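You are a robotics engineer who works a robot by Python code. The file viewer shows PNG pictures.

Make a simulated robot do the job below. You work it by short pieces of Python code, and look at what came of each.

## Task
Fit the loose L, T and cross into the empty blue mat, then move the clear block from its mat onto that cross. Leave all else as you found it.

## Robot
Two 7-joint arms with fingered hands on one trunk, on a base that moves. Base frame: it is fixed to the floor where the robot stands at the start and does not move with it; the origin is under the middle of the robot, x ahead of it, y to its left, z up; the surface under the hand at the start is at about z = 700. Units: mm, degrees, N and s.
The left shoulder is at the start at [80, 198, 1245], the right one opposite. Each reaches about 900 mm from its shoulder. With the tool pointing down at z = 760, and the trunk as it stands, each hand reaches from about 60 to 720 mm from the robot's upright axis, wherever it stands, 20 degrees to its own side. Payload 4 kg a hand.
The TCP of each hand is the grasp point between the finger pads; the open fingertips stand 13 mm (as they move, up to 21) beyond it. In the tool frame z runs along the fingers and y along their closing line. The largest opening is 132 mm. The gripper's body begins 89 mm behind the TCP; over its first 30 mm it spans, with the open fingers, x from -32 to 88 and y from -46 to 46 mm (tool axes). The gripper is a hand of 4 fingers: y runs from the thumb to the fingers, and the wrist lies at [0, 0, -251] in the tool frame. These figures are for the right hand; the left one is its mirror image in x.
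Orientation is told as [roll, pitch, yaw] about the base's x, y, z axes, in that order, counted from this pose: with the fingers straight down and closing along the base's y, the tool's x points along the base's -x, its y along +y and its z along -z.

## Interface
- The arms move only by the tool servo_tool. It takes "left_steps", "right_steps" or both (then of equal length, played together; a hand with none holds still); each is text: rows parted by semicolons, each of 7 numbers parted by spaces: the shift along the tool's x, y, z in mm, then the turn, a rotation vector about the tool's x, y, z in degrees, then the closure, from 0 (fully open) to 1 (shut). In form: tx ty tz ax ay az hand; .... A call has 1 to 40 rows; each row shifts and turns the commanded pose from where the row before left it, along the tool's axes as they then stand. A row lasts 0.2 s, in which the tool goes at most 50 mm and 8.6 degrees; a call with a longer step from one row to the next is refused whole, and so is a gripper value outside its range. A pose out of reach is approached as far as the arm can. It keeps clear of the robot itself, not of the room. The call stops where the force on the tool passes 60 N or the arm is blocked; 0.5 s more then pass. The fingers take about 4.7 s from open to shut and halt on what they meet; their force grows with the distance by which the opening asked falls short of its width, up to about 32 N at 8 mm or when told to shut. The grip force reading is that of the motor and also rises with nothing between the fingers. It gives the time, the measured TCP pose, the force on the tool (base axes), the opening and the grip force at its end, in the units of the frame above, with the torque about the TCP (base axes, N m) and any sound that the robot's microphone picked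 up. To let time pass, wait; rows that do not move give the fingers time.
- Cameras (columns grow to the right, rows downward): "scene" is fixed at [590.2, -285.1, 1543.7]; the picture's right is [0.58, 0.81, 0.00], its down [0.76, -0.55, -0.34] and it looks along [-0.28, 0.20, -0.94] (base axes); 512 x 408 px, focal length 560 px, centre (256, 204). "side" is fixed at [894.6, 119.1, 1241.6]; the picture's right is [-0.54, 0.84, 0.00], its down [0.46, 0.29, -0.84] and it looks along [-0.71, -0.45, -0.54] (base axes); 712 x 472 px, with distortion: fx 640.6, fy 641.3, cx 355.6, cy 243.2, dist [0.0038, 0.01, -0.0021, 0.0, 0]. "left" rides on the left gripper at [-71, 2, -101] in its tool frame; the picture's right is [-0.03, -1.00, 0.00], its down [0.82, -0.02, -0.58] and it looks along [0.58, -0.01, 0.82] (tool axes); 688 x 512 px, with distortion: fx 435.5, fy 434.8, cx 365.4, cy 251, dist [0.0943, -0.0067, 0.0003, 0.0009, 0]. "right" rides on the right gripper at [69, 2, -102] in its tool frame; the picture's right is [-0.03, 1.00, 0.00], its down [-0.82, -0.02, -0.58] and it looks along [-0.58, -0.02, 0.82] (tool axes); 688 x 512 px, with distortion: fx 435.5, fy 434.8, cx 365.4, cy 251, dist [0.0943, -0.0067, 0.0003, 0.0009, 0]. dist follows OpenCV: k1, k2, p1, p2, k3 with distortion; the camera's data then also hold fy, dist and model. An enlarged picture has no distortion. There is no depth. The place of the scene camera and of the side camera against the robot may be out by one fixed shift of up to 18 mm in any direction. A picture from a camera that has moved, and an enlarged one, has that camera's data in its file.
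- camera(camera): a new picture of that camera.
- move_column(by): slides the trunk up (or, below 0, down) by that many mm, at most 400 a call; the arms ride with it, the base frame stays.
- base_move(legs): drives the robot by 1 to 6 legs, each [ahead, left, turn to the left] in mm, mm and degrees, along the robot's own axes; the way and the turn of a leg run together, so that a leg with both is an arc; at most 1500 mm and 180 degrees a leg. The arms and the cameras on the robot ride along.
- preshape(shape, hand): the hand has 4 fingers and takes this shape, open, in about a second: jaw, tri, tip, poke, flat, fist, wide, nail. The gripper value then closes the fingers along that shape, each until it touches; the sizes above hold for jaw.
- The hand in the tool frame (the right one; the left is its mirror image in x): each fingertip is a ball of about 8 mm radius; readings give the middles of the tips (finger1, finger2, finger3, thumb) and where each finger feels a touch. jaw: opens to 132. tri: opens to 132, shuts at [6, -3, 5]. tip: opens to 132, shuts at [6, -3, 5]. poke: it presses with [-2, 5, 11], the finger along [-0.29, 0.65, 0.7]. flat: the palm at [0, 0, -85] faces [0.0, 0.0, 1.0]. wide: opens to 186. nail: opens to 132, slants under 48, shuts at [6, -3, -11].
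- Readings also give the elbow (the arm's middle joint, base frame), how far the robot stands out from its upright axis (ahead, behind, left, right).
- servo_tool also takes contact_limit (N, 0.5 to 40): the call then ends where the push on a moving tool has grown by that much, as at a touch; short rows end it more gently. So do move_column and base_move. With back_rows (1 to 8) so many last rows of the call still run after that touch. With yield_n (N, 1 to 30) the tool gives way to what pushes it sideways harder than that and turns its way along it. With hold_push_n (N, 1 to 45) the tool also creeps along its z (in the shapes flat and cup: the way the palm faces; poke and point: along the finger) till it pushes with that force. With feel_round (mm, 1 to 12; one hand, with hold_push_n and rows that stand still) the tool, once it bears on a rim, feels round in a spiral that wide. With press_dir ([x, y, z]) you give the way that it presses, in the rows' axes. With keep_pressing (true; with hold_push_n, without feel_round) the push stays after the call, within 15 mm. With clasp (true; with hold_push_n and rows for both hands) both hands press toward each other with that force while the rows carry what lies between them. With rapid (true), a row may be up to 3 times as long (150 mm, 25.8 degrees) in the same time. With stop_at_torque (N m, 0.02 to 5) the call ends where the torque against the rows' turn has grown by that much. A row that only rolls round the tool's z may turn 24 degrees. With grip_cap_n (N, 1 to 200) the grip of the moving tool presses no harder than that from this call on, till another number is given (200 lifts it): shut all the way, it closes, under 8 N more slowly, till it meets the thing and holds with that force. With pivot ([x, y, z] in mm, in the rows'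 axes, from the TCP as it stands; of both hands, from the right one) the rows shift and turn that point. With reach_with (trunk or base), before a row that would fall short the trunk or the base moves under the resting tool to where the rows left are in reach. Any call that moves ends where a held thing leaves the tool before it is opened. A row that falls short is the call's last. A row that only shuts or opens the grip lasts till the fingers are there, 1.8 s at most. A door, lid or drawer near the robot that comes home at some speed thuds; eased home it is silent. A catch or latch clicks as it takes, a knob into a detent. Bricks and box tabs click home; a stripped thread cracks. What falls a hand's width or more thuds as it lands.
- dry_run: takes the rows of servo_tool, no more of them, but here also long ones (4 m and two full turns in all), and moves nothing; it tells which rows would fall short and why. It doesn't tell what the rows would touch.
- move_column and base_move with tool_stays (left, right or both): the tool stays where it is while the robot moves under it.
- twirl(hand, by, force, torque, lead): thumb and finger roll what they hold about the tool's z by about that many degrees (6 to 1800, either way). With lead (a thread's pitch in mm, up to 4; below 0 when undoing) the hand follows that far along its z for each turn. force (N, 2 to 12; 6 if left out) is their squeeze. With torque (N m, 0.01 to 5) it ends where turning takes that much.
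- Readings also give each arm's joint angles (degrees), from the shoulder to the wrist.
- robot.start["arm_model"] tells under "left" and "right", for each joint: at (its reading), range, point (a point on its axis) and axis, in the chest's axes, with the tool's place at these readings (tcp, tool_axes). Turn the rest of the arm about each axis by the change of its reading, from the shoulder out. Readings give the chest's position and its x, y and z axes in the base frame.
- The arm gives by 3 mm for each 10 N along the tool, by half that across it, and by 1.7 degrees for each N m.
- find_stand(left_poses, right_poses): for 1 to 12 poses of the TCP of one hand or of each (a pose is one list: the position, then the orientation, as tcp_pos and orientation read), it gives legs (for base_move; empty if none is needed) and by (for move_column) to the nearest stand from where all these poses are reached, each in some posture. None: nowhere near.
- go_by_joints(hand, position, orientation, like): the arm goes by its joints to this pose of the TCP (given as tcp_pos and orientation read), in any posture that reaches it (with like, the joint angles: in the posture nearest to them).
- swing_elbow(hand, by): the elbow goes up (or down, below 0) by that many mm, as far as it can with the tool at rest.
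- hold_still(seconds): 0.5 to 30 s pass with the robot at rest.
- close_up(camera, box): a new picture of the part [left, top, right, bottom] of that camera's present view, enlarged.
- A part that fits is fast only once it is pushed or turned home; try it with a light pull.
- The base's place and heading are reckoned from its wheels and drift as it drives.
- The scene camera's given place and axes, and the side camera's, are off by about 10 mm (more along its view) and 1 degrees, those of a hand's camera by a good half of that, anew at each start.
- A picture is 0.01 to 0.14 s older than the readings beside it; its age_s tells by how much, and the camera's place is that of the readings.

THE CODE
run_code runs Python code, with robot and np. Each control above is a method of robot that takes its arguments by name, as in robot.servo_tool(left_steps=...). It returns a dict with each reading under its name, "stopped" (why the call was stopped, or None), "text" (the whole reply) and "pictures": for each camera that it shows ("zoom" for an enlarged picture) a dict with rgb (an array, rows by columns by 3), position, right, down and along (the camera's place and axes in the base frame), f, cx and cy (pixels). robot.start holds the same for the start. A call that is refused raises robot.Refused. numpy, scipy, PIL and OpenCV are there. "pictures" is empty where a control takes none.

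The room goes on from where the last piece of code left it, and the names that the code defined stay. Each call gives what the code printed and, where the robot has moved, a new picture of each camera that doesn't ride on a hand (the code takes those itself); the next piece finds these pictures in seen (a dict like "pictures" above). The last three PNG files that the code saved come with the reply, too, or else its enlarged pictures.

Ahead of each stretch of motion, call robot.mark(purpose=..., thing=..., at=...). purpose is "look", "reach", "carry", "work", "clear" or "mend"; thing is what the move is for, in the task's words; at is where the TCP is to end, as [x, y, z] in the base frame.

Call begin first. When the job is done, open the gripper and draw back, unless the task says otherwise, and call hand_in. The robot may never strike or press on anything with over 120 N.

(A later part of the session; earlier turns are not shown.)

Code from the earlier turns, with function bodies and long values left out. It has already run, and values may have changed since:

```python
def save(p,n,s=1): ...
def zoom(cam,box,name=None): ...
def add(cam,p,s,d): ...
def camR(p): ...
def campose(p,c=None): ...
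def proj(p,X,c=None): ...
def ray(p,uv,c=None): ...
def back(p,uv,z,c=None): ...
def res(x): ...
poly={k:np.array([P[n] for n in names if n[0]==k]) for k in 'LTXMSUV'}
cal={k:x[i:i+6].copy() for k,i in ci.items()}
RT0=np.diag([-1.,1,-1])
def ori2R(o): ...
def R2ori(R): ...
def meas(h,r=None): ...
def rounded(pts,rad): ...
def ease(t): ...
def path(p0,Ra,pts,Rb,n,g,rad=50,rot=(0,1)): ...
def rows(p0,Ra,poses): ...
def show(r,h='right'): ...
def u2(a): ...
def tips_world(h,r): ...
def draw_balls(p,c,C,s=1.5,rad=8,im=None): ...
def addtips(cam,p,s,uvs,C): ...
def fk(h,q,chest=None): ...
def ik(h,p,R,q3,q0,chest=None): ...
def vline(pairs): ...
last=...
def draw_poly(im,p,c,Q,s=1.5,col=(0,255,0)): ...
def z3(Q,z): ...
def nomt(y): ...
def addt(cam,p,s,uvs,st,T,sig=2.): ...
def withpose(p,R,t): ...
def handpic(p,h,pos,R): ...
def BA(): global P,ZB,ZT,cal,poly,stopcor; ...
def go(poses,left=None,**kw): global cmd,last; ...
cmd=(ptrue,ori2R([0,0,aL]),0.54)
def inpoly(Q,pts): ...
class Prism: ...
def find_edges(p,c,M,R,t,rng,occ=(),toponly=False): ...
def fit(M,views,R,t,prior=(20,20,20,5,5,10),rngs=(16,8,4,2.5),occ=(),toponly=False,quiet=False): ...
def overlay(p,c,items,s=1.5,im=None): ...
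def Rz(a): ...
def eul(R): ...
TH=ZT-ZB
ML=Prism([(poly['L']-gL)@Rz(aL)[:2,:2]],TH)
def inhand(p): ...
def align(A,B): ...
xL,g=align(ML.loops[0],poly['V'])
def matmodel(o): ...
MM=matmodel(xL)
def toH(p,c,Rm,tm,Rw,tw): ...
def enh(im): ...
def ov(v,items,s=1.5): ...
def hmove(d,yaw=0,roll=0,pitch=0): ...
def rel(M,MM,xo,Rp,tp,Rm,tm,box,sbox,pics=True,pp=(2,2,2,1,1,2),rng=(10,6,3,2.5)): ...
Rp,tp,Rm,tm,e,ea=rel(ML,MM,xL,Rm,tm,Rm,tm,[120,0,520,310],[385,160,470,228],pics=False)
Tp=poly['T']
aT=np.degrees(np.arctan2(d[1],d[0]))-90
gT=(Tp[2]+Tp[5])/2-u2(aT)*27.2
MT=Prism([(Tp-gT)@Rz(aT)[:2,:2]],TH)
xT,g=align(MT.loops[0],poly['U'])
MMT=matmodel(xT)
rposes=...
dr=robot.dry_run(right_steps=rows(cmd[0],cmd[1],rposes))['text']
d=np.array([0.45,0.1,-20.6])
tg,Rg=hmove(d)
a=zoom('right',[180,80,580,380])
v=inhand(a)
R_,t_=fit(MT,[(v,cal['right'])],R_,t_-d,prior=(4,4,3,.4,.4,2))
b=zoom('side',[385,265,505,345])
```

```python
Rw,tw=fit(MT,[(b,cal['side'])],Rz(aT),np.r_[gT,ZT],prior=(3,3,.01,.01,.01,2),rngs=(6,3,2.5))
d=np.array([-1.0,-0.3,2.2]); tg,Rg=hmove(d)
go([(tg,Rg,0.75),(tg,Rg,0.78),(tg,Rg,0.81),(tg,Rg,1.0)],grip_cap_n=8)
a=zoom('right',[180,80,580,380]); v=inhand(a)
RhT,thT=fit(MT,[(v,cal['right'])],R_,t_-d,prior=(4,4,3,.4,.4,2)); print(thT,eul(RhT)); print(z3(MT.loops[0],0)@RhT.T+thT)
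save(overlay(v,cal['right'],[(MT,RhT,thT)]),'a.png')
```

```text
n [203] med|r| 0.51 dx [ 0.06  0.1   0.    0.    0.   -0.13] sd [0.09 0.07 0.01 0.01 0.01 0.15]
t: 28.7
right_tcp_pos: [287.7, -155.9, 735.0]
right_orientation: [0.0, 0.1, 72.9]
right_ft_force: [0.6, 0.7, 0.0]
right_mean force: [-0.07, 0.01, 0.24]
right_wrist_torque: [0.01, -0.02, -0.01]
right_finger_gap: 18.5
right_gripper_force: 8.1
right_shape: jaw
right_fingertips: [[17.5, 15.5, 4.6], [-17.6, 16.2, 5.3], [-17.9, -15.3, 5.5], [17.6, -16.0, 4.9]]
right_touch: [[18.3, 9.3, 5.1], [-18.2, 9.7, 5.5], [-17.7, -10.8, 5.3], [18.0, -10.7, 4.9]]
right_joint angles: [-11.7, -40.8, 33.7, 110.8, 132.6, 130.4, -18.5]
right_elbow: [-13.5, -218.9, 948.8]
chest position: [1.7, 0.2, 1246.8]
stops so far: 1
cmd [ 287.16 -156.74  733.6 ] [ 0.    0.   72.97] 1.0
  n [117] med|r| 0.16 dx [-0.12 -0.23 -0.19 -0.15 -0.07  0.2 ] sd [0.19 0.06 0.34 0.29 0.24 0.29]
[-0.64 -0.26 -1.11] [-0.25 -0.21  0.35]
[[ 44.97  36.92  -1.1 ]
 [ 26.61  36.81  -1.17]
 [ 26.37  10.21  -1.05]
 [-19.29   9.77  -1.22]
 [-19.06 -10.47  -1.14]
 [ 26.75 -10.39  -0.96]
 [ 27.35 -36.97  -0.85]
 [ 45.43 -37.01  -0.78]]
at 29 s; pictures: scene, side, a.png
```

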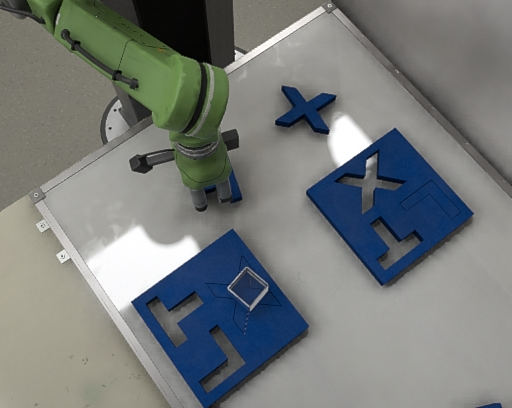

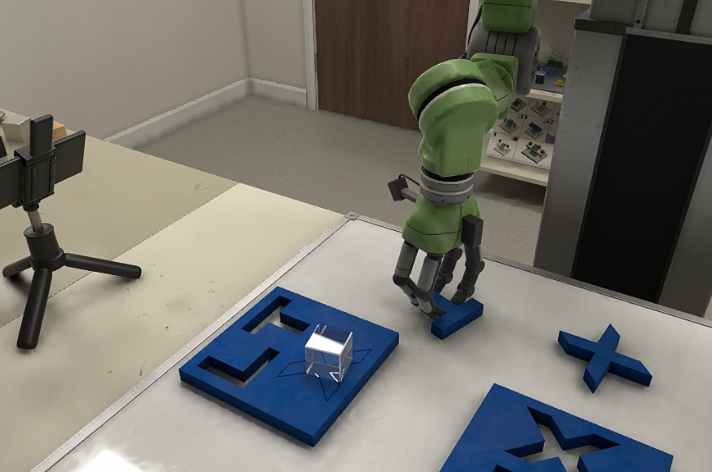

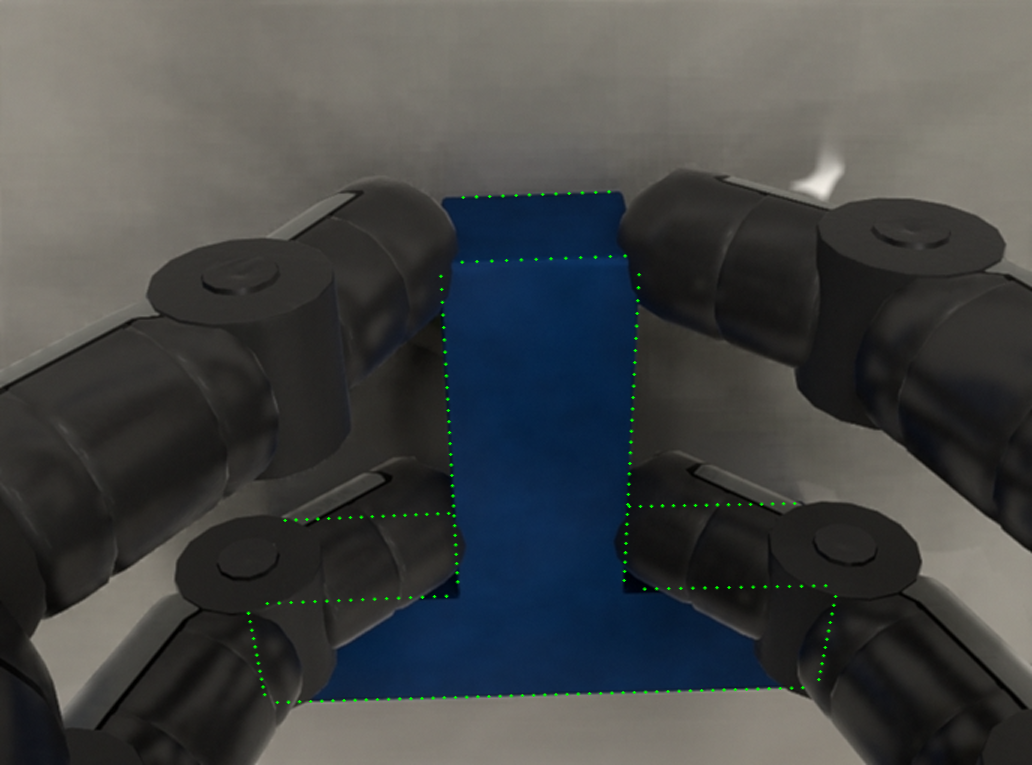

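```python
tg=np.array([xT[0]+0.6,xT[1]+0.6,754.])
rposes=path(cmd[0],cmd[1],[cmd[0]+[4,4,50],[tg[0]-18,tg[1]-15,784],tg],ori2R([0,0,xT[2]-0.3]),19,1.0,rad=70,rot=(0.1,0.95))
dr=robot.dry_run(right_steps=rows(cmd[0],cmd[1],rposes))['text']; print(dr)
if dr.startswith('every row'):
    robot.mark(purpose='carry',thing='loose T',at=[float(tg[0]),float(tg[1]),746.])
    go(rposes)
    Rp,tp,Rm,tm,e,ea=rel(MT,MMT,xT,RhT,thT,np.eye(3),np.array([-.6,-.3,-22]),[160,20,600,380],[350,200,440,272],rng=(12,8,4,2.5))
```

```text
every row is in reach
right fingertips at the last pose, as now bent (base frame): [[482.0, 33.0, 749.0], [518.0, 33.0, 749.0], [518.0, 1.0, 749.0], [482.0, 1.0, 749.0]]
t: 33.0
right_tcp_pos: [500.9, 17.1, 754.2]
right_orientation: [0.1, 0.1, 0.7]
right_ft_force: [0.0, 0.6, 0.0]
right_wrist_torque: [-0.04, -0.01, -0.01]
right_finger_gap: 18.1
right_gripper_force: 7.8
right_shape: jaw
right_fingertips: [[17.5, 15.5, 4.6], [-17.6, 16.2, 5.3], [-17.9, -15.3, 5.5], [17.6, -16.0, 4.9]]
right_touch: [[18.2, 9.8, 4.6], [-18.3, 11.0, 5.0], [-18.0, -11.1, 5.4], [17.8, -11.0, 4.0]]
right_joint angles: [-27.0, 17.9, 12.3, 75.3, 130.7, 133.6, 67.0]
right_elbow: [227.7, -119.9, 960.9]
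chest position: [4.6, -0.1, 1245.6]
stops so far: 1
cmd [500.3   16.84 754.  ] [0.   0.   0.59] 1.0
  n [272, 183] med|r| 0.26 dx [-0.81  0.29 -0.24 -0.02 -0.09  0.53] sd [0.06 0.06 0.12 0.13 0.13 0.07]
  n [377, 140] med|r| 0.54 dx [ 0.5   0.41  0.   -0.    0.    0.12] sd [0.07 0.06 0.01 0.01 0.01 0.07]
  n [113, 117, 66] med|r| 0.15 dx [-0.13 -0.04  0.06 -0.07 -0.24 -0.49] sd [0.13 0.07 0.25 0.27 0.22 0.19]
piece [-0.76 -0.3  -1.05] [-0.32 -0.45 -0.14] mat [ -1.41  -0.01 -22.24] [-0.02 -0.09  0.53]
piece bottom in slot frame [ 0.78 -0.39  4.8 ] [-0.3  -0.37 -0.67]
at 33 s; pictures: scene, side, a.png, b.png
```

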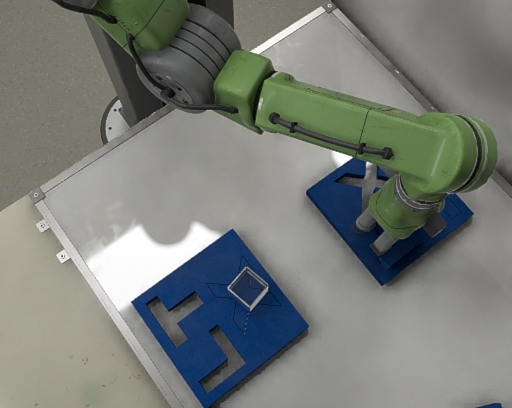

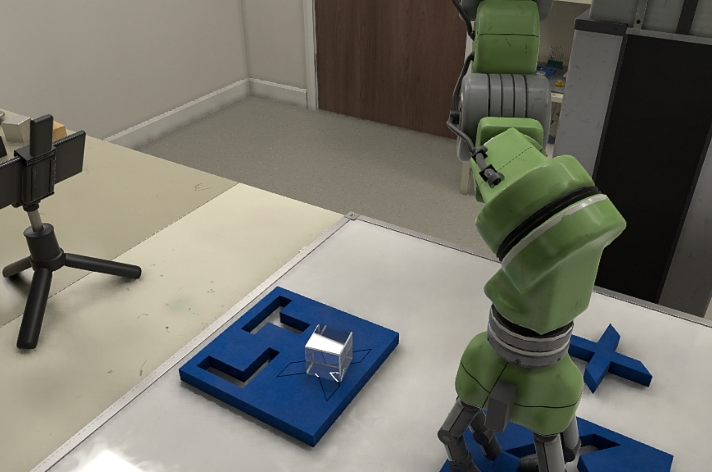

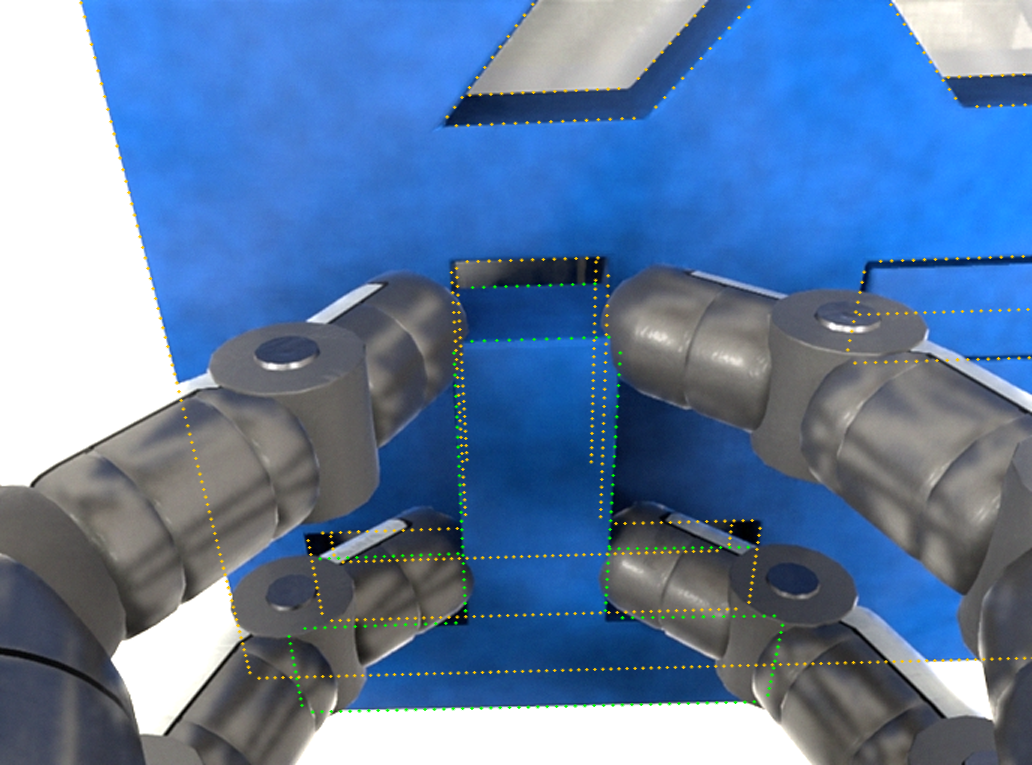

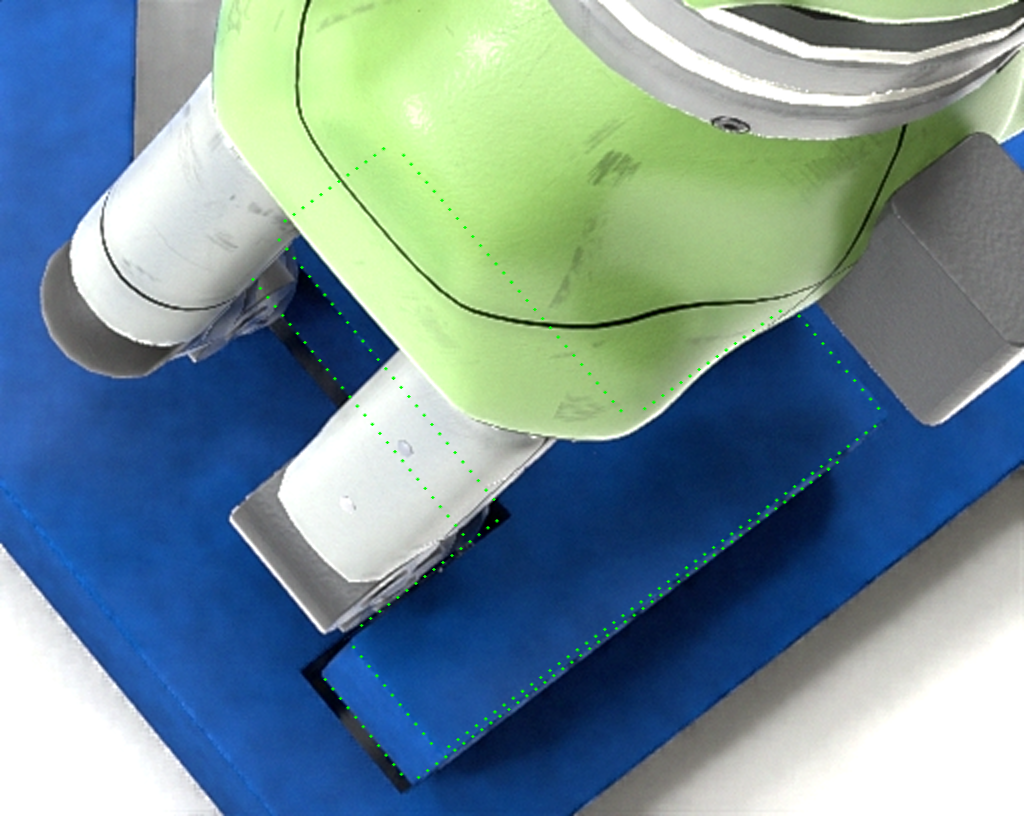

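```python
def rectify(Q):
    Q=Q.copy()
    for i in range(len(Q)):
        j=(i+1)%len(Q); k=np.argmin(abs(Q[j]-Q[i])); Q[i,k]=Q[j,k]=(Q[i,k]+Q[j,k])/2
    return Q
def mainang(loops):
    s=0
    for Q in loops:
        e=np.roll(Q,-1,0)-Q; s+=((e**2).sum(1)*np.exp(4j*np.arctan2(e[:,1],e[:,0]))).sum()
    return np.degrees(np.angle(s))/4
def symm(Q):
    c=Q.mean(0); D=Q-c; out=np.zeros_like(D)
    for m in ([1,1],[1,-1],[-1,1],[-1,-1]):
        E=D*m; out+=E[np.argmin(np.linalg.norm(D[:,None]-E[None],axis=2),1)]
    return c,out/4
aM=mainang([poly[k] for k in 'MVU']); print('mat yaw',aM)
mloc={k:poly[k]@Rz(aM)[:2,:2] for k in 'MVUS'}
for k in 'MVU': mloc[k]=rectify(mloc[k])
cS,Ssym=symm(mloc['S']); print('X slot dev',abs(mloc['S']-cS-Ssym).max()); mloc['S']=cS+Ssym
Tq=MT.loops[0]; aa=mainang([Tq]); Tq=rectify(Tq@Rz(aa)[:2,:2]); print(aa,Tq); MT=Prism([Tq],TH)
xx,g=align(Tq,mloc['U']); print(xx,g)
xT=np.r_[Rz(aM)[:2,:2]@xx[:2],aM]; MMT=Prism([mloc[k]-xx[:2] for k in 'MUS'],TH)
Rp,tp,Rm,tm,e,ea=rel(MT,MMT,xT,Rp,tp,Rm,tm,[160,20,600,380],[350,200,440,272],rng=(6,4,2.5),pics=False)
a=zoom('right',[260,110,520,340]); v=(inhand(a),cal['right'])
R_,t_=fit(MT,[v],Rp,tp,prior=(2,2,2,.5,.5,2),rngs=(8,4,2.5)); print(t_,eul(R_))
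save(ov(v,[(MT,R_,t_),(MMT,Rm,tm)]),'a.png')
```

```text
mat yaw 0.7785940525816663
X slot dev 0.7832822672071629
-0.00897552575425787 [[ 45.84  36.9 ]
 [ 27.27  36.9 ]
 [ 27.27  10.22]
 [-18.54  10.22]
 [-18.54 -10.2 ]
 [ 27.55 -10.2 ]
 [ 27.55 -36.96]
 [ 45.84 -36.96]]
[499.88   9.48   0.01   0.8 ] [0.96 0.96 0.53 0.54 0.7  0.71 1.03 1.03 0.89 0.9  0.77 0.78 0.76 0.77 0.73 0.75]
  n [215, 158] med|r| 0.39 dx [ 0.01  0.06 -0.03 -0.26  0.04 -0.26] sd [0.06 0.08 0.13 0.17 0.15 0.08]
  n [328, 126] med|r| 0.4 dx [ 0.7   0.48  0.   -0.    0.    0.2 ] sd [0.07 0.06 0.01 0.01 0.01 0.07]
  n [112, 116, 65] med|r| 0.19 dx [ 0.14  0.04 -0.23 -0.06 -0.13 -0.08] sd [0.13 0.07 0.25 0.27 0.22 0.19]
piece [-0.63 -0.26 -1.28] [-0.38 -0.58 -0.21] mat [ -1.4    0.05 -22.27] [-0.28 -0.05  0.27]
piece bottom in slot frame [ 0.94 -0.44  4.6 ] [-0.11 -0.53 -0.49]
  n [79] med|r| 0.3 dx [-0.26 -0.14  0.57 -0.02  0.26  0.45] sd [0.18 0.06 0.35 0.4  0.24 0.25]
[-0.89 -0.4  -0.72] [-0.4  -0.32  0.23]
at 33 s; pictures: a.png
```

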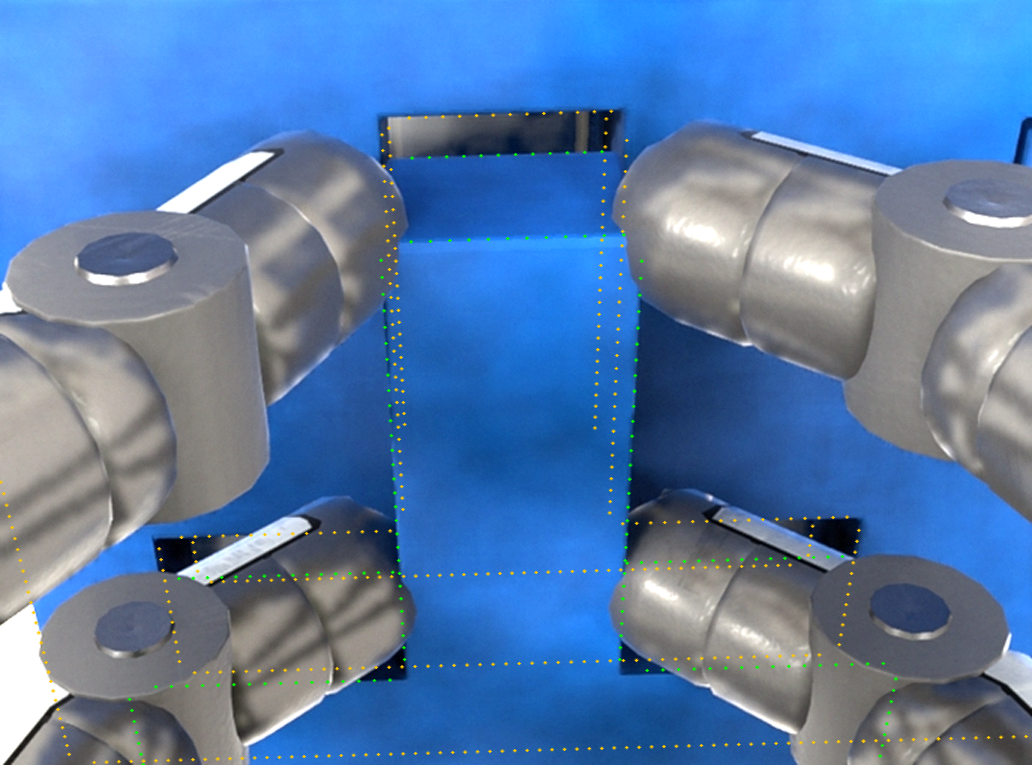

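```python
def symy(Q):
    c=Q.mean(0); D=Q-c; E=D*[1,-1]
    return c+(D+E[np.argmin(np.linalg.norm(D[:,None]-E[None],axis=2),1)])/2
S_=poly['S']@Rz(aM)[:2,:2]; mloc['S']=symy(S_); print('dev',abs(S_-mloc['S']).max())
MMT=Prism([mloc[k]-xx[:2] for k in 'MUS'],TH)
def relh(M,MM,Rp,tp,Rm,tm,box,rng=(10,6,3,2.5)):
    a=zoom('right',[0,0,688,512]); b=zoom('right',box)
    vs=[(inhand(a),cal['right']),(inhand(b),cal['right'])]
    Rm,tm=fit(MM,vs,Rm,tm,prior=(3,3,3,.3,.3,1),rngs=rng,occ=[(M,Rp,tp)])
    Rp,tp=fit(M,vs,Rp,tp,prior=(1,1,.5,.5,.5,1),rngs=(6,4,3,2.5),toponly=(Rm.T@(tp-tm))[2]<TH)
    e=Rm.T@(tp+Rp@[0,0,-TH]-tm); ea=eul(Rm.T@Rp)
    print('piece',tp,eul(Rp),'mat',tm,eul(Rm)); print('piece bottom in slot frame',e,ea)
    save(ov(vs[1],[(M,Rp,tp),(MM,Rm,tm)]),'a.png')
    return Rp,tp,Rm,tm,e,ea
bT=[160,20,600,380]
Rp,tp,Rm,tm,e,ea=relh(MT,MMT,RhT,thT,Rm,tm,bT)
d=np.array([-0.65,0.45,-3.6]); tg,Rg=hmove(d,0.3)
go(path(cmd[0],cmd[1],[tg],Rg,2,1.0))
Rp,tp,Rm,tm,e,ea=relh(MT,MMT,RhT,thT,Rm,tm-d,bT)
if abs(e[:2]).max()<0.5 and abs(ea[2])<0.5:
    d=np.array([-e[0]*.7,-e[1]*.7,tm[2]+13.3]); tg,Rg=hmove(d)
    go(path(cmd[0],cmd[1],[tg],Rg,5,1.0),contact_limit=3)
    Rp,tp,Rm,tm,e,ea=relh(MT,MMT,RhT,thT,Rm,tm-d,bT)
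save(enh(zoom('scene',[350,200,440,272])['rgb']),'b.png',2)
```

```text
dev 0.3835105399098353
  n [214, 159] med|r| 0.24 dx [-0.07  0.05  0.2   0.09 -0.01  0.05] sd [0.06 0.07 0.12 0.15 0.14 0.08]
  n [114, 117] med|r| 0.13 dx [-0.15 -0.1   0.13  0.14 -0.16 -0.23] sd [0.16 0.07 0.29 0.31 0.22 0.28]
piece [-0.79 -0.36 -0.98] [-0.11 -0.38  0.12] mat [ -1.47   0.1  -22.08] [-0.19 -0.06  0.32]
piece bottom in slot frame [ 0.79 -0.51  4.71] [ 0.07 -0.32 -0.2 ]
t: 33.6
right_tcp_pos: [500.2, 18.4, 750.4]
right_orientation: [0.1, 0.1, 0.7]
right_ft_force: [-0.1, 0.5, 0.4]
right_wrist_torque: [0.01, 0.01, -0.01]
right_finger_gap: 18.1
right_gripper_force: 7.9
right_shape: jaw
right_fingertips: [[17.5, 15.5, 4.6], [-17.6, 16.2, 5.3], [-17.9, -15.3, 5.5], [17.6, -16.0, 4.9]]
right_touch: [[18.5, 10.4, 5.0], [-18.1, 10.4, 5.3], [-17.9, -11.6, 5.3], [18.1, -10.9, 4.6]]
right_joint angles: [-27.2, 17.7, 12.0, 75.4, 131.2, 132.8, 67.6]
right_elbow: [227.3, -120.9, 959.6]
chest position: [4.6, 0.0, 1245.6]
stops so far: 1
cmd [499.65  17.29 750.4 ] [0.   0.   0.89] 1.0
  n [197, 137] med|r| 0.19 dx [ 0.95 -0.19 -0.29  0.02  0.04 -0.04] sd [0.06 0.07 0.13 0.15 0.15 0.08]
  n [123, 124] med|r| 0.14 dx [-0.09 -0.04  0.02  0.04 -0.23 -0.36] sd [0.16 0.06 0.28 0.29 0.21 0.26]
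piece [-0.72 -0.3  -1.09] [-0.2  -0.45 -0.01] mat [  0.13  -0.54 -18.76] [-0.17 -0.01  0.28]
piece bottom in slot frame [-0.73  0.18  1.28] [-0.04 -0.43 -0.29]
at 34 s; pictures: scene, side, a.png, b.png
```

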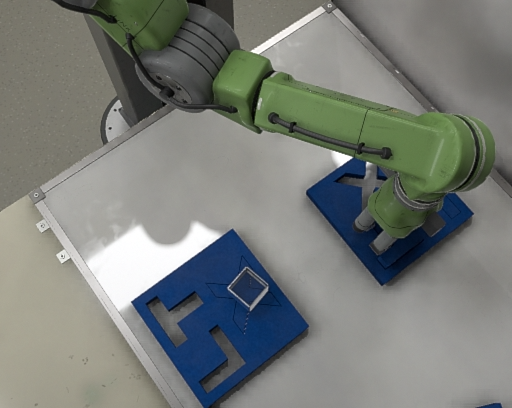

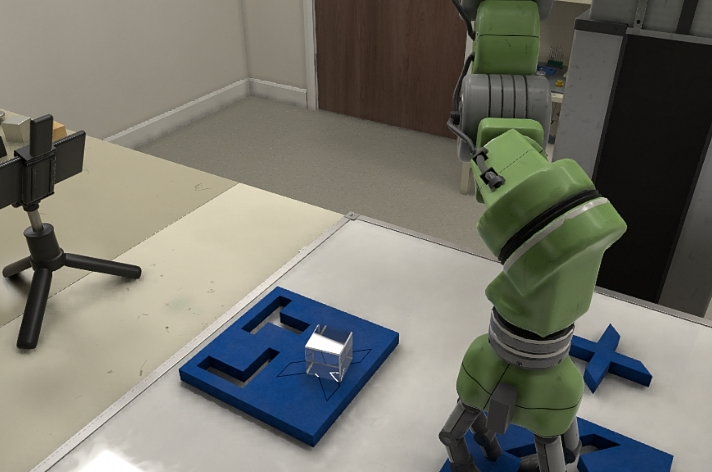

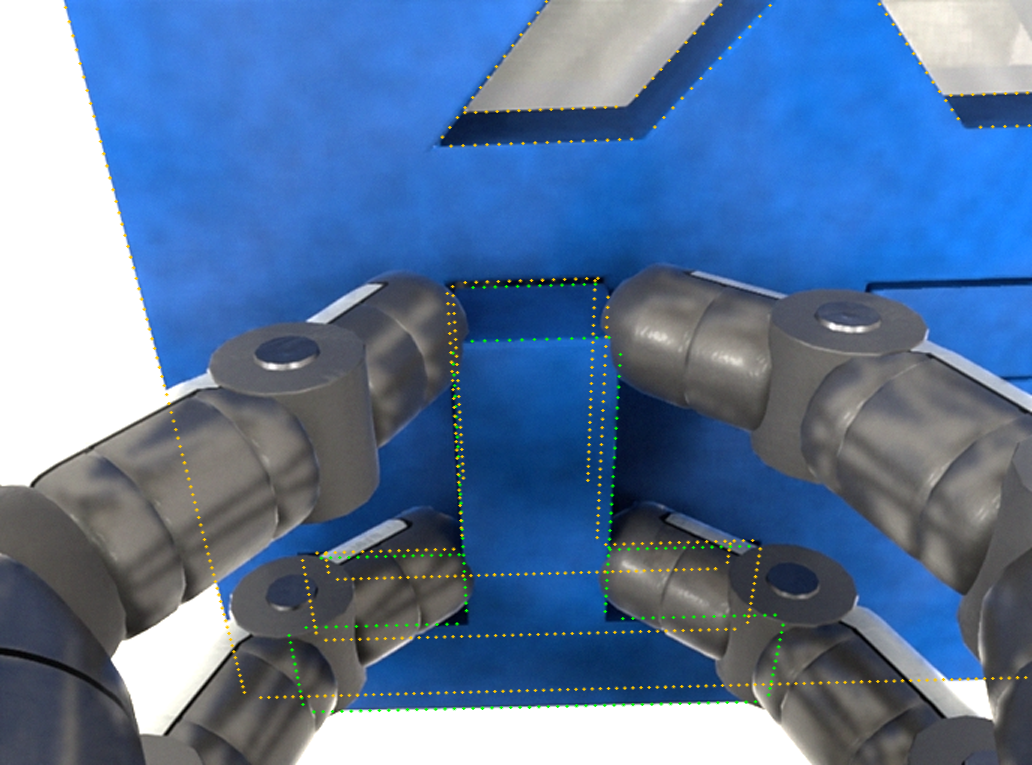

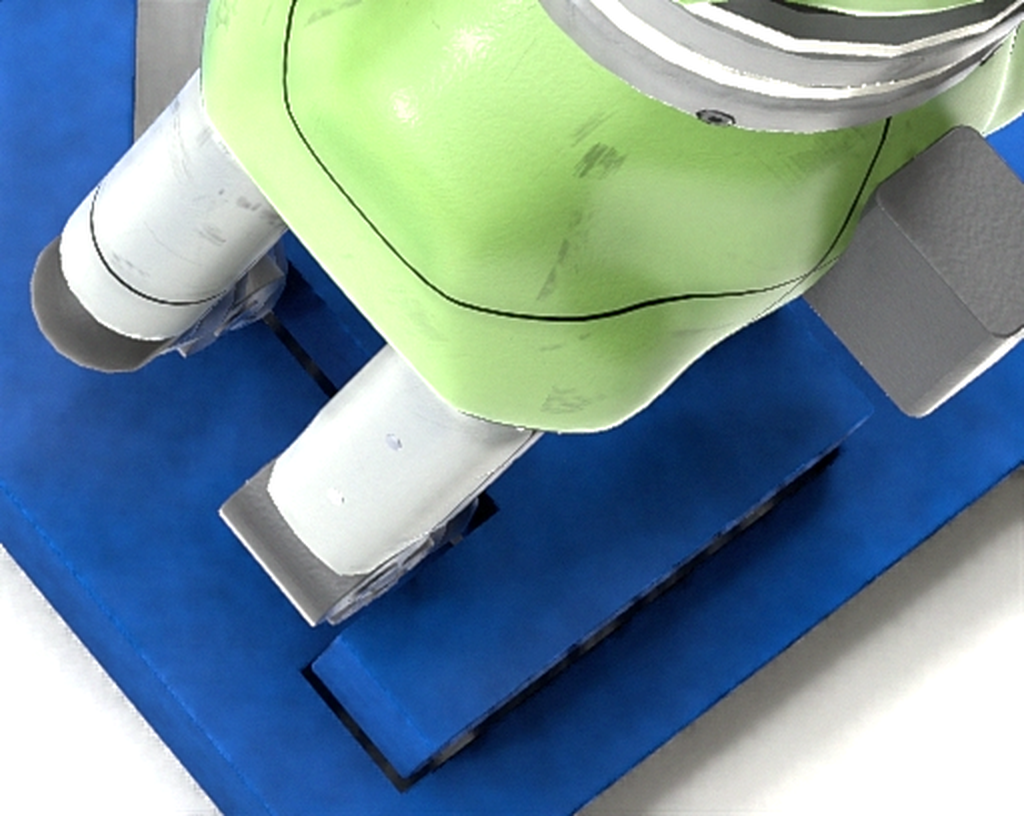

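```python
d=np.array([0.75,-0.15,tm[2]+13.2]); t1,Rg=hmove([0.75,-0.15,-0.5],0.15); tg,_=hmove(d)
go([(t1,Rg,1.0)]+path(t1,Rg,[tg],Rg,5,1.0),contact_limit=3)
Rp,tp,Rm,tm,e,ea=relh(MT,MMT,RhT,thT,Rm,tm-d,bT)
save(enh(zoom('scene',[350,200,440,272])['rgb']),'b.png',2)
```

```text
t: 35.0
right_tcp_pos: [499.8, 17.9, 749.1]
right_orientation: [0.1, 0.1, 0.7]
right_ft_force: [-0.7, 0.2, -0.2]
right_wrist_torque: [-0.01, -0.01, 0.03]
right_finger_gap: 18.4
right_gripper_force: 7.8
right_shape: jaw
right_fingertips: [[17.5, 14.9, 5.3], [-17.6, 16.2, 5.3], [-17.9, -15.3, 5.5], [17.6, -16.0, 4.9]]
right_touch: [[18.2, 9.6, 4.9], [-18.4, 10.0, 4.7], [-18.2, -11.1, 4.8], [17.6, -11.1, 4.6]]
right_joint angles: [-27.1, 18.0, 11.8, 75.1, 131.5, 132.4, 67.8]
right_elbow: [226.3, -119.7, 958.4]
chest position: [4.7, 0.0, 1245.6]
stops so far: 1
stopped in row 4 (right hand): the force on the tool changed by as much as was asked; the commanded pose now lies on the row's line, as far along as the tool got
cmd [499.8  17.9 749.1] [0.1 0.1 0.7] 1.0
  n [202, 149] med|r| 0.27 dx [-0.26  0.33 -4.36  0.03 -0.05  0.12] sd [0.06 0.07 0.13 0.15 0.15 0.08]
  n [117, 123] med|r| 0.2 dx [-0.1  -0.18  0.15  0.41 -0.28 -0.45] sd [0.16 0.07 0.29 0.3  0.22 0.28]
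piece [-0.74 -0.44 -0.96] [ 0.16 -0.49 -0.1 ] mat [ -0.88  -0.06 -17.56] [-0.14 -0.06  0.4 ]
piece bottom in slot frame [ 0.28 -0.33  0.21] [ 0.3  -0.43 -0.5 ]
at 35 s; pictures: scene, side, a.png, b.png
```

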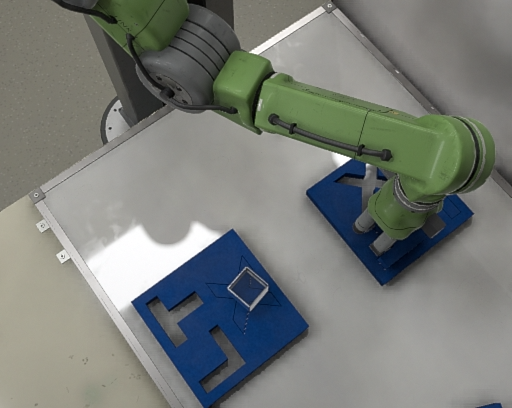

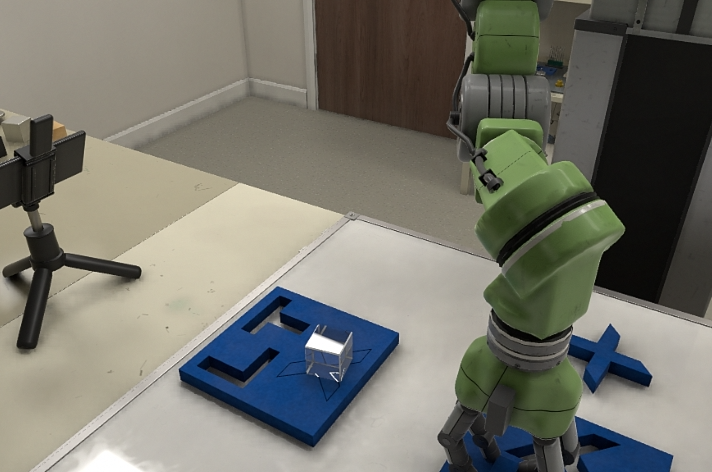

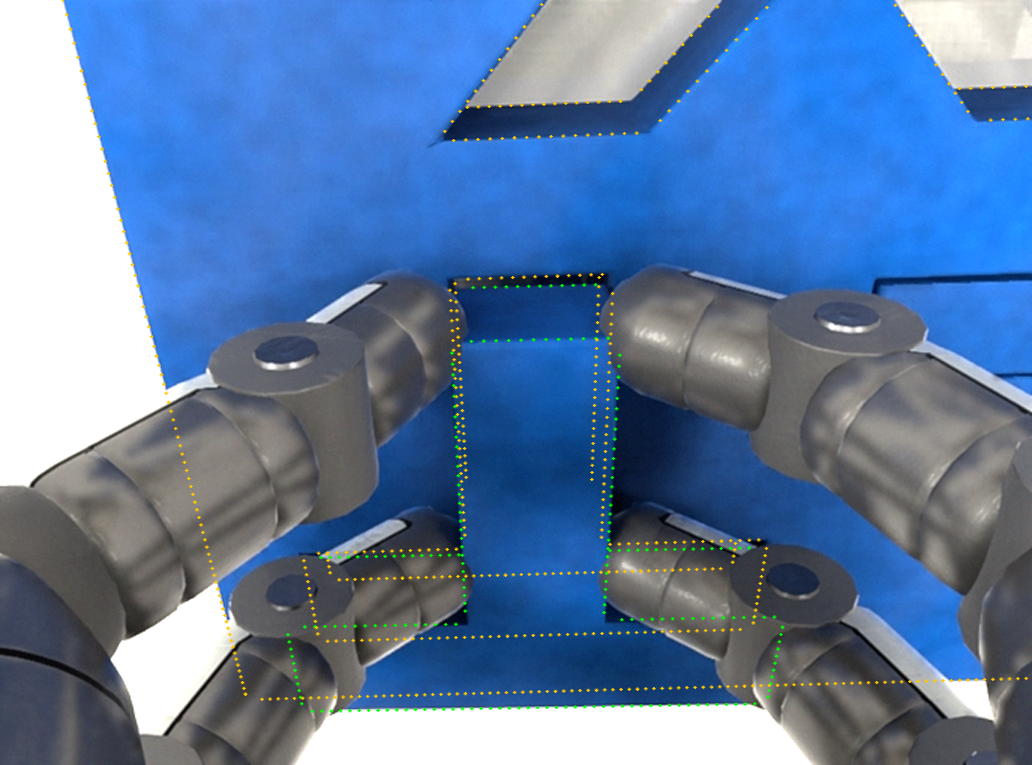

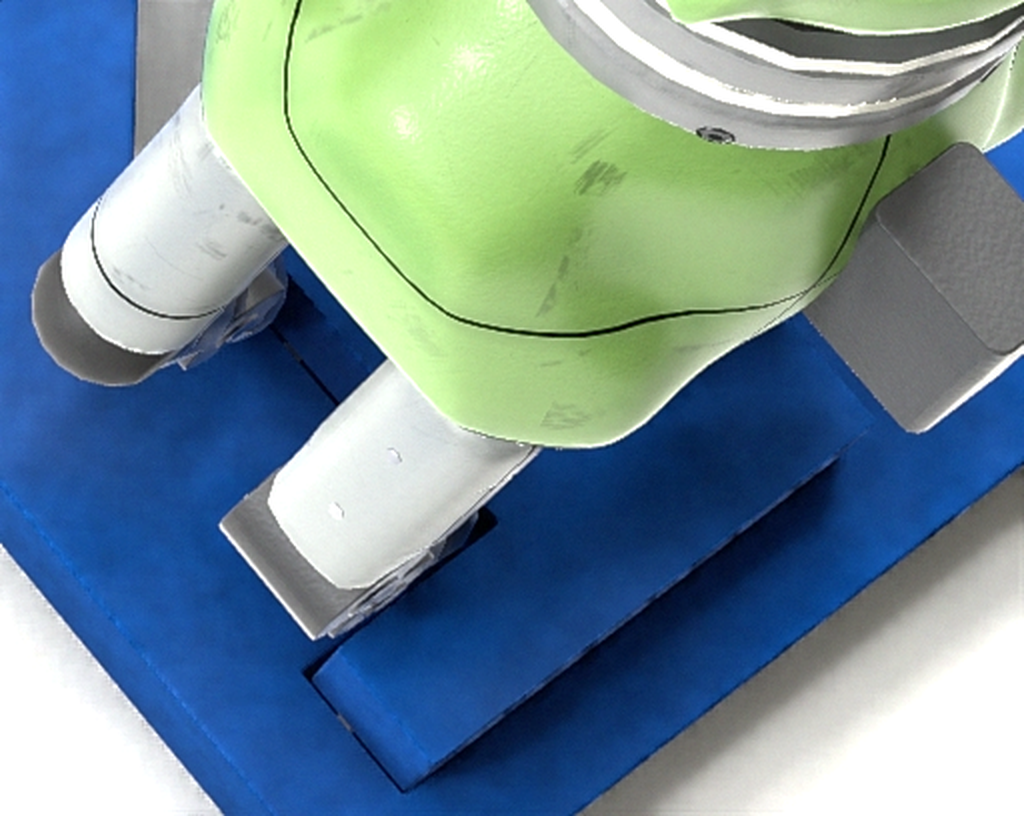

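```python
a=zoom('right',[330,125,440,205]); b=zoom('right',[270,235,520,360]); c=zoom('scene',[362,222,432,278])
save(enh(a['rgb']),'a.png',1.5);save(enh(b['rgb']),'b.png',1.5);save(np.clip(c['rgb']*3.,0,255).astype(np.uint8),'c.png',2.2)
```

```text
at 35 s; pictures: a.png, b.png, c.png
```

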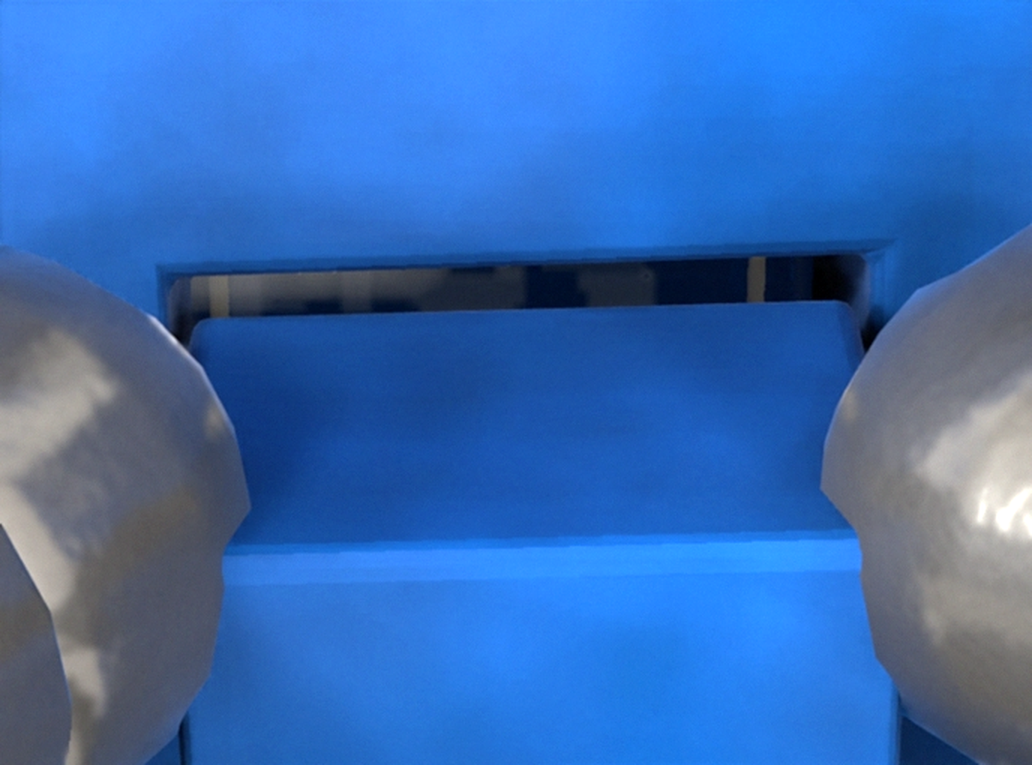

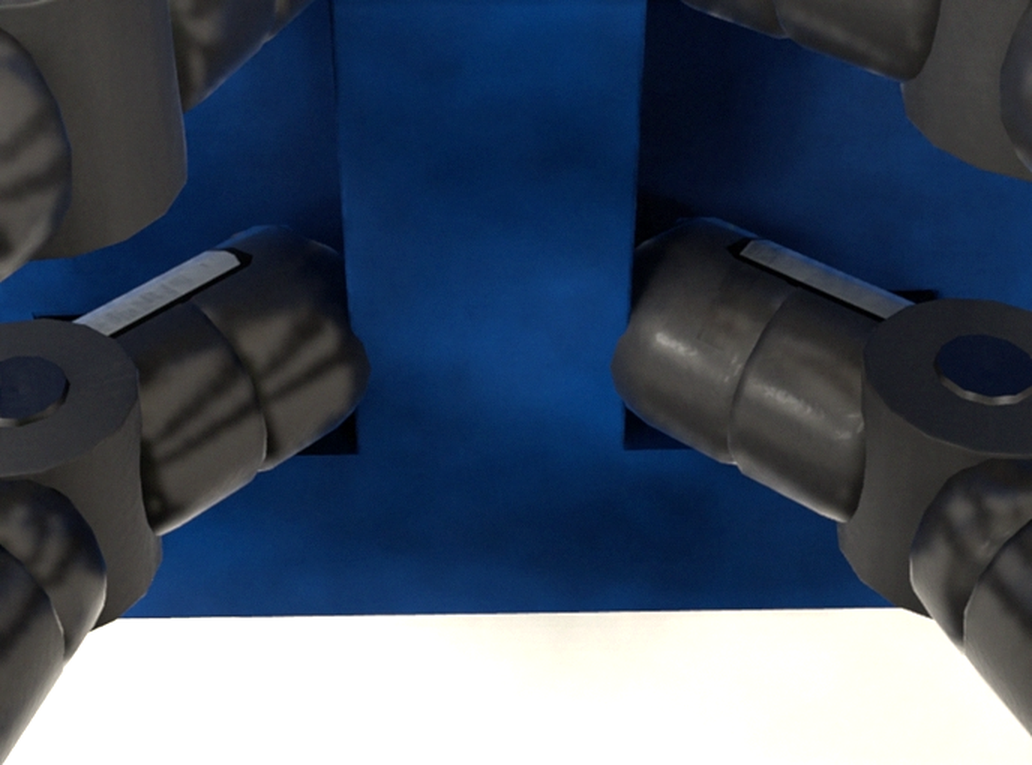

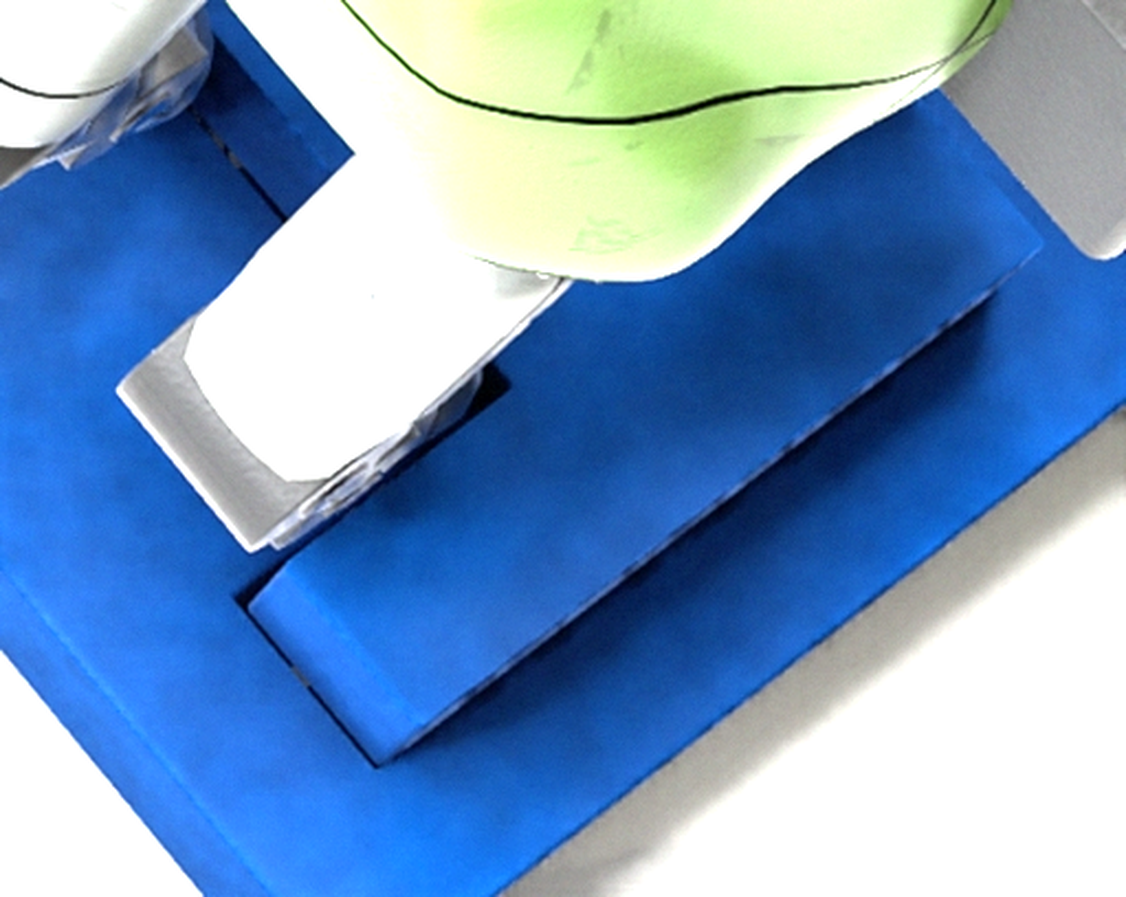

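```python
RhT,thT=Rp,tp
d=np.array([-0.35,0.15,0.1]); tg,Rg=hmove(d,0.55)
go([(tg,Rg,1.0)])
Rp,tp,Rm,tm,e,ea=relh(MT,MMT,RhT,thT,Rm,tm-d,bT)
a=zoom('right',[330,125,440,205]); c=zoom('scene',[362,222,432,278])
if abs(e[0]+0.15)<0.35 and abs(e[1])<0.4 and abs(ea[2])<0.3:
    d=np.array([0,0,tm[2]+13.2]); tg,Rg=hmove(d)
    go(path(cmd[0],cmd[1],[tg],Rg,5,1.0),contact_limit=3)
    Rp,tp,Rm,tm,e,ea=relh(MT,MMT,RhT,thT,Rm,tm-d,bT)
    a=zoom('right',[330,125,440,205]); c=zoom('scene',[362,222,432,278])
save(enh(a['rgb']),'b.png',1.5);save(np.clip(c['rgb']*3.,0,255).astype(np.uint8),'c.png',2.2)
```

```text
t: 35.6
right_tcp_pos: [501.6, 17.7, 749.9]
right_orientation: [0.0, 0.2, 1.4]
right_ft_force: [-0.2, 0.1, -0.5]
right_wrist_torque: [-0.02, -0.03, -0.01]
right_finger_gap: 18.4
right_gripper_force: 8.0
right_shape: jaw
right_fingertips: [[17.5, 14.9, 5.3], [-17.6, 16.2, 5.3], [-17.9, -15.3, 5.5], [17.6, -16.0, 4.9]]
right_touch: [[18.5, 9.6, 4.9], [-17.5, 10.4, 4.3], [-17.6, -10.7, 5.4], [18.4, -11.8, 5.3]]
right_joint angles: [-27.1, 17.9, 11.9, 75.1, 131.4, 132.4, 67.0]
right_elbow: [226.3, -119.7, 958.4]
chest position: [4.7, -0.1, 1245.6]
stops so far: 1
cmd [499.45  18.05 749.2 ] [0.1  0.1  1.25] 1.0
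  n [190, 130] med|r| 0.18 dx [ 0.42  0.06  0.35 -0.03 -0.03 -0.75] sd [0.06 0.08 0.14 0.16 0.17 0.08]
  n [102, 105] med|r| 0.14 dx [ 0.03 -0.02 -0.02  0.23 -0.16 -0.09] sd [0.23 0.07 0.35 0.3  0.23 0.28]
piece [-0.71 -0.46 -0.98] [ 0.4  -0.66 -0.19] mat [ -0.11  -0.15 -17.3 ] [-0.17 -0.09 -0.35]
piece bottom in slot frame [-0.41 -0.2  -0.07] [ 0.57 -0.56  0.16]
t: 36.8
right_tcp_pos: [500.8, 18.7, 744.9]
right_orientation: [0.0, 0.2, 1.4]
right_ft_force: [-0.4, -0.1, 1.9]
right_wrist_torque: [0.01, 0.0, 0.0]
right_finger_gap: 18.4
right_gripper_force: 7.8
right_shape: jaw
right_fingertips: [[17.5, 14.9, 5.3], [-17.6, 16.2, 5.3], [-17.9, -15.3, 5.5], [17.6, -16.0, 4.9]]
right_touch: [[17.3, 9.8, 4.6], [-18.8, 9.2, 5.5], [-19.5, -10.8, 6.1], [17.8, -10.9, 5.4]]
right_joint angles: [-27.1, 18.0, 11.4, 74.9, 132.1, 131.4, 67.6]
right_elbow: [228.7, -121.3, 960.7]
chest position: [4.5, 0.0, 1245.6]
stops so far: 1
cmd [499.44  18.05 745.1 ] [0.1  0.1  1.25] 1.0
  n [181, 125] med|r| 0.21 dx [-0.1   0.48 -0.8  -0.06  0.03  0.2 ] sd [0.06 0.07 0.15 0.16 0.18 0.08]
  n [104, 106] med|r| 0.14 dx [ 0.02  0.05  0.14 -0.04 -0.47  0.26] sd [0.22 0.06 0.34 0.3  0.23 0.28]
piece [-0.72 -0.39 -0.82] [ 0.12 -0.97  0.16] mat [ -0.21   0.33 -14.  ] [-0.23 -0.06 -0.15]
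piece bottom in slot frame [-0.24 -0.67 -3.2 ] [ 0.35 -0.91  0.3 ]
at 37 s; pictures: scene, side, a.png, b.png, c.png
```

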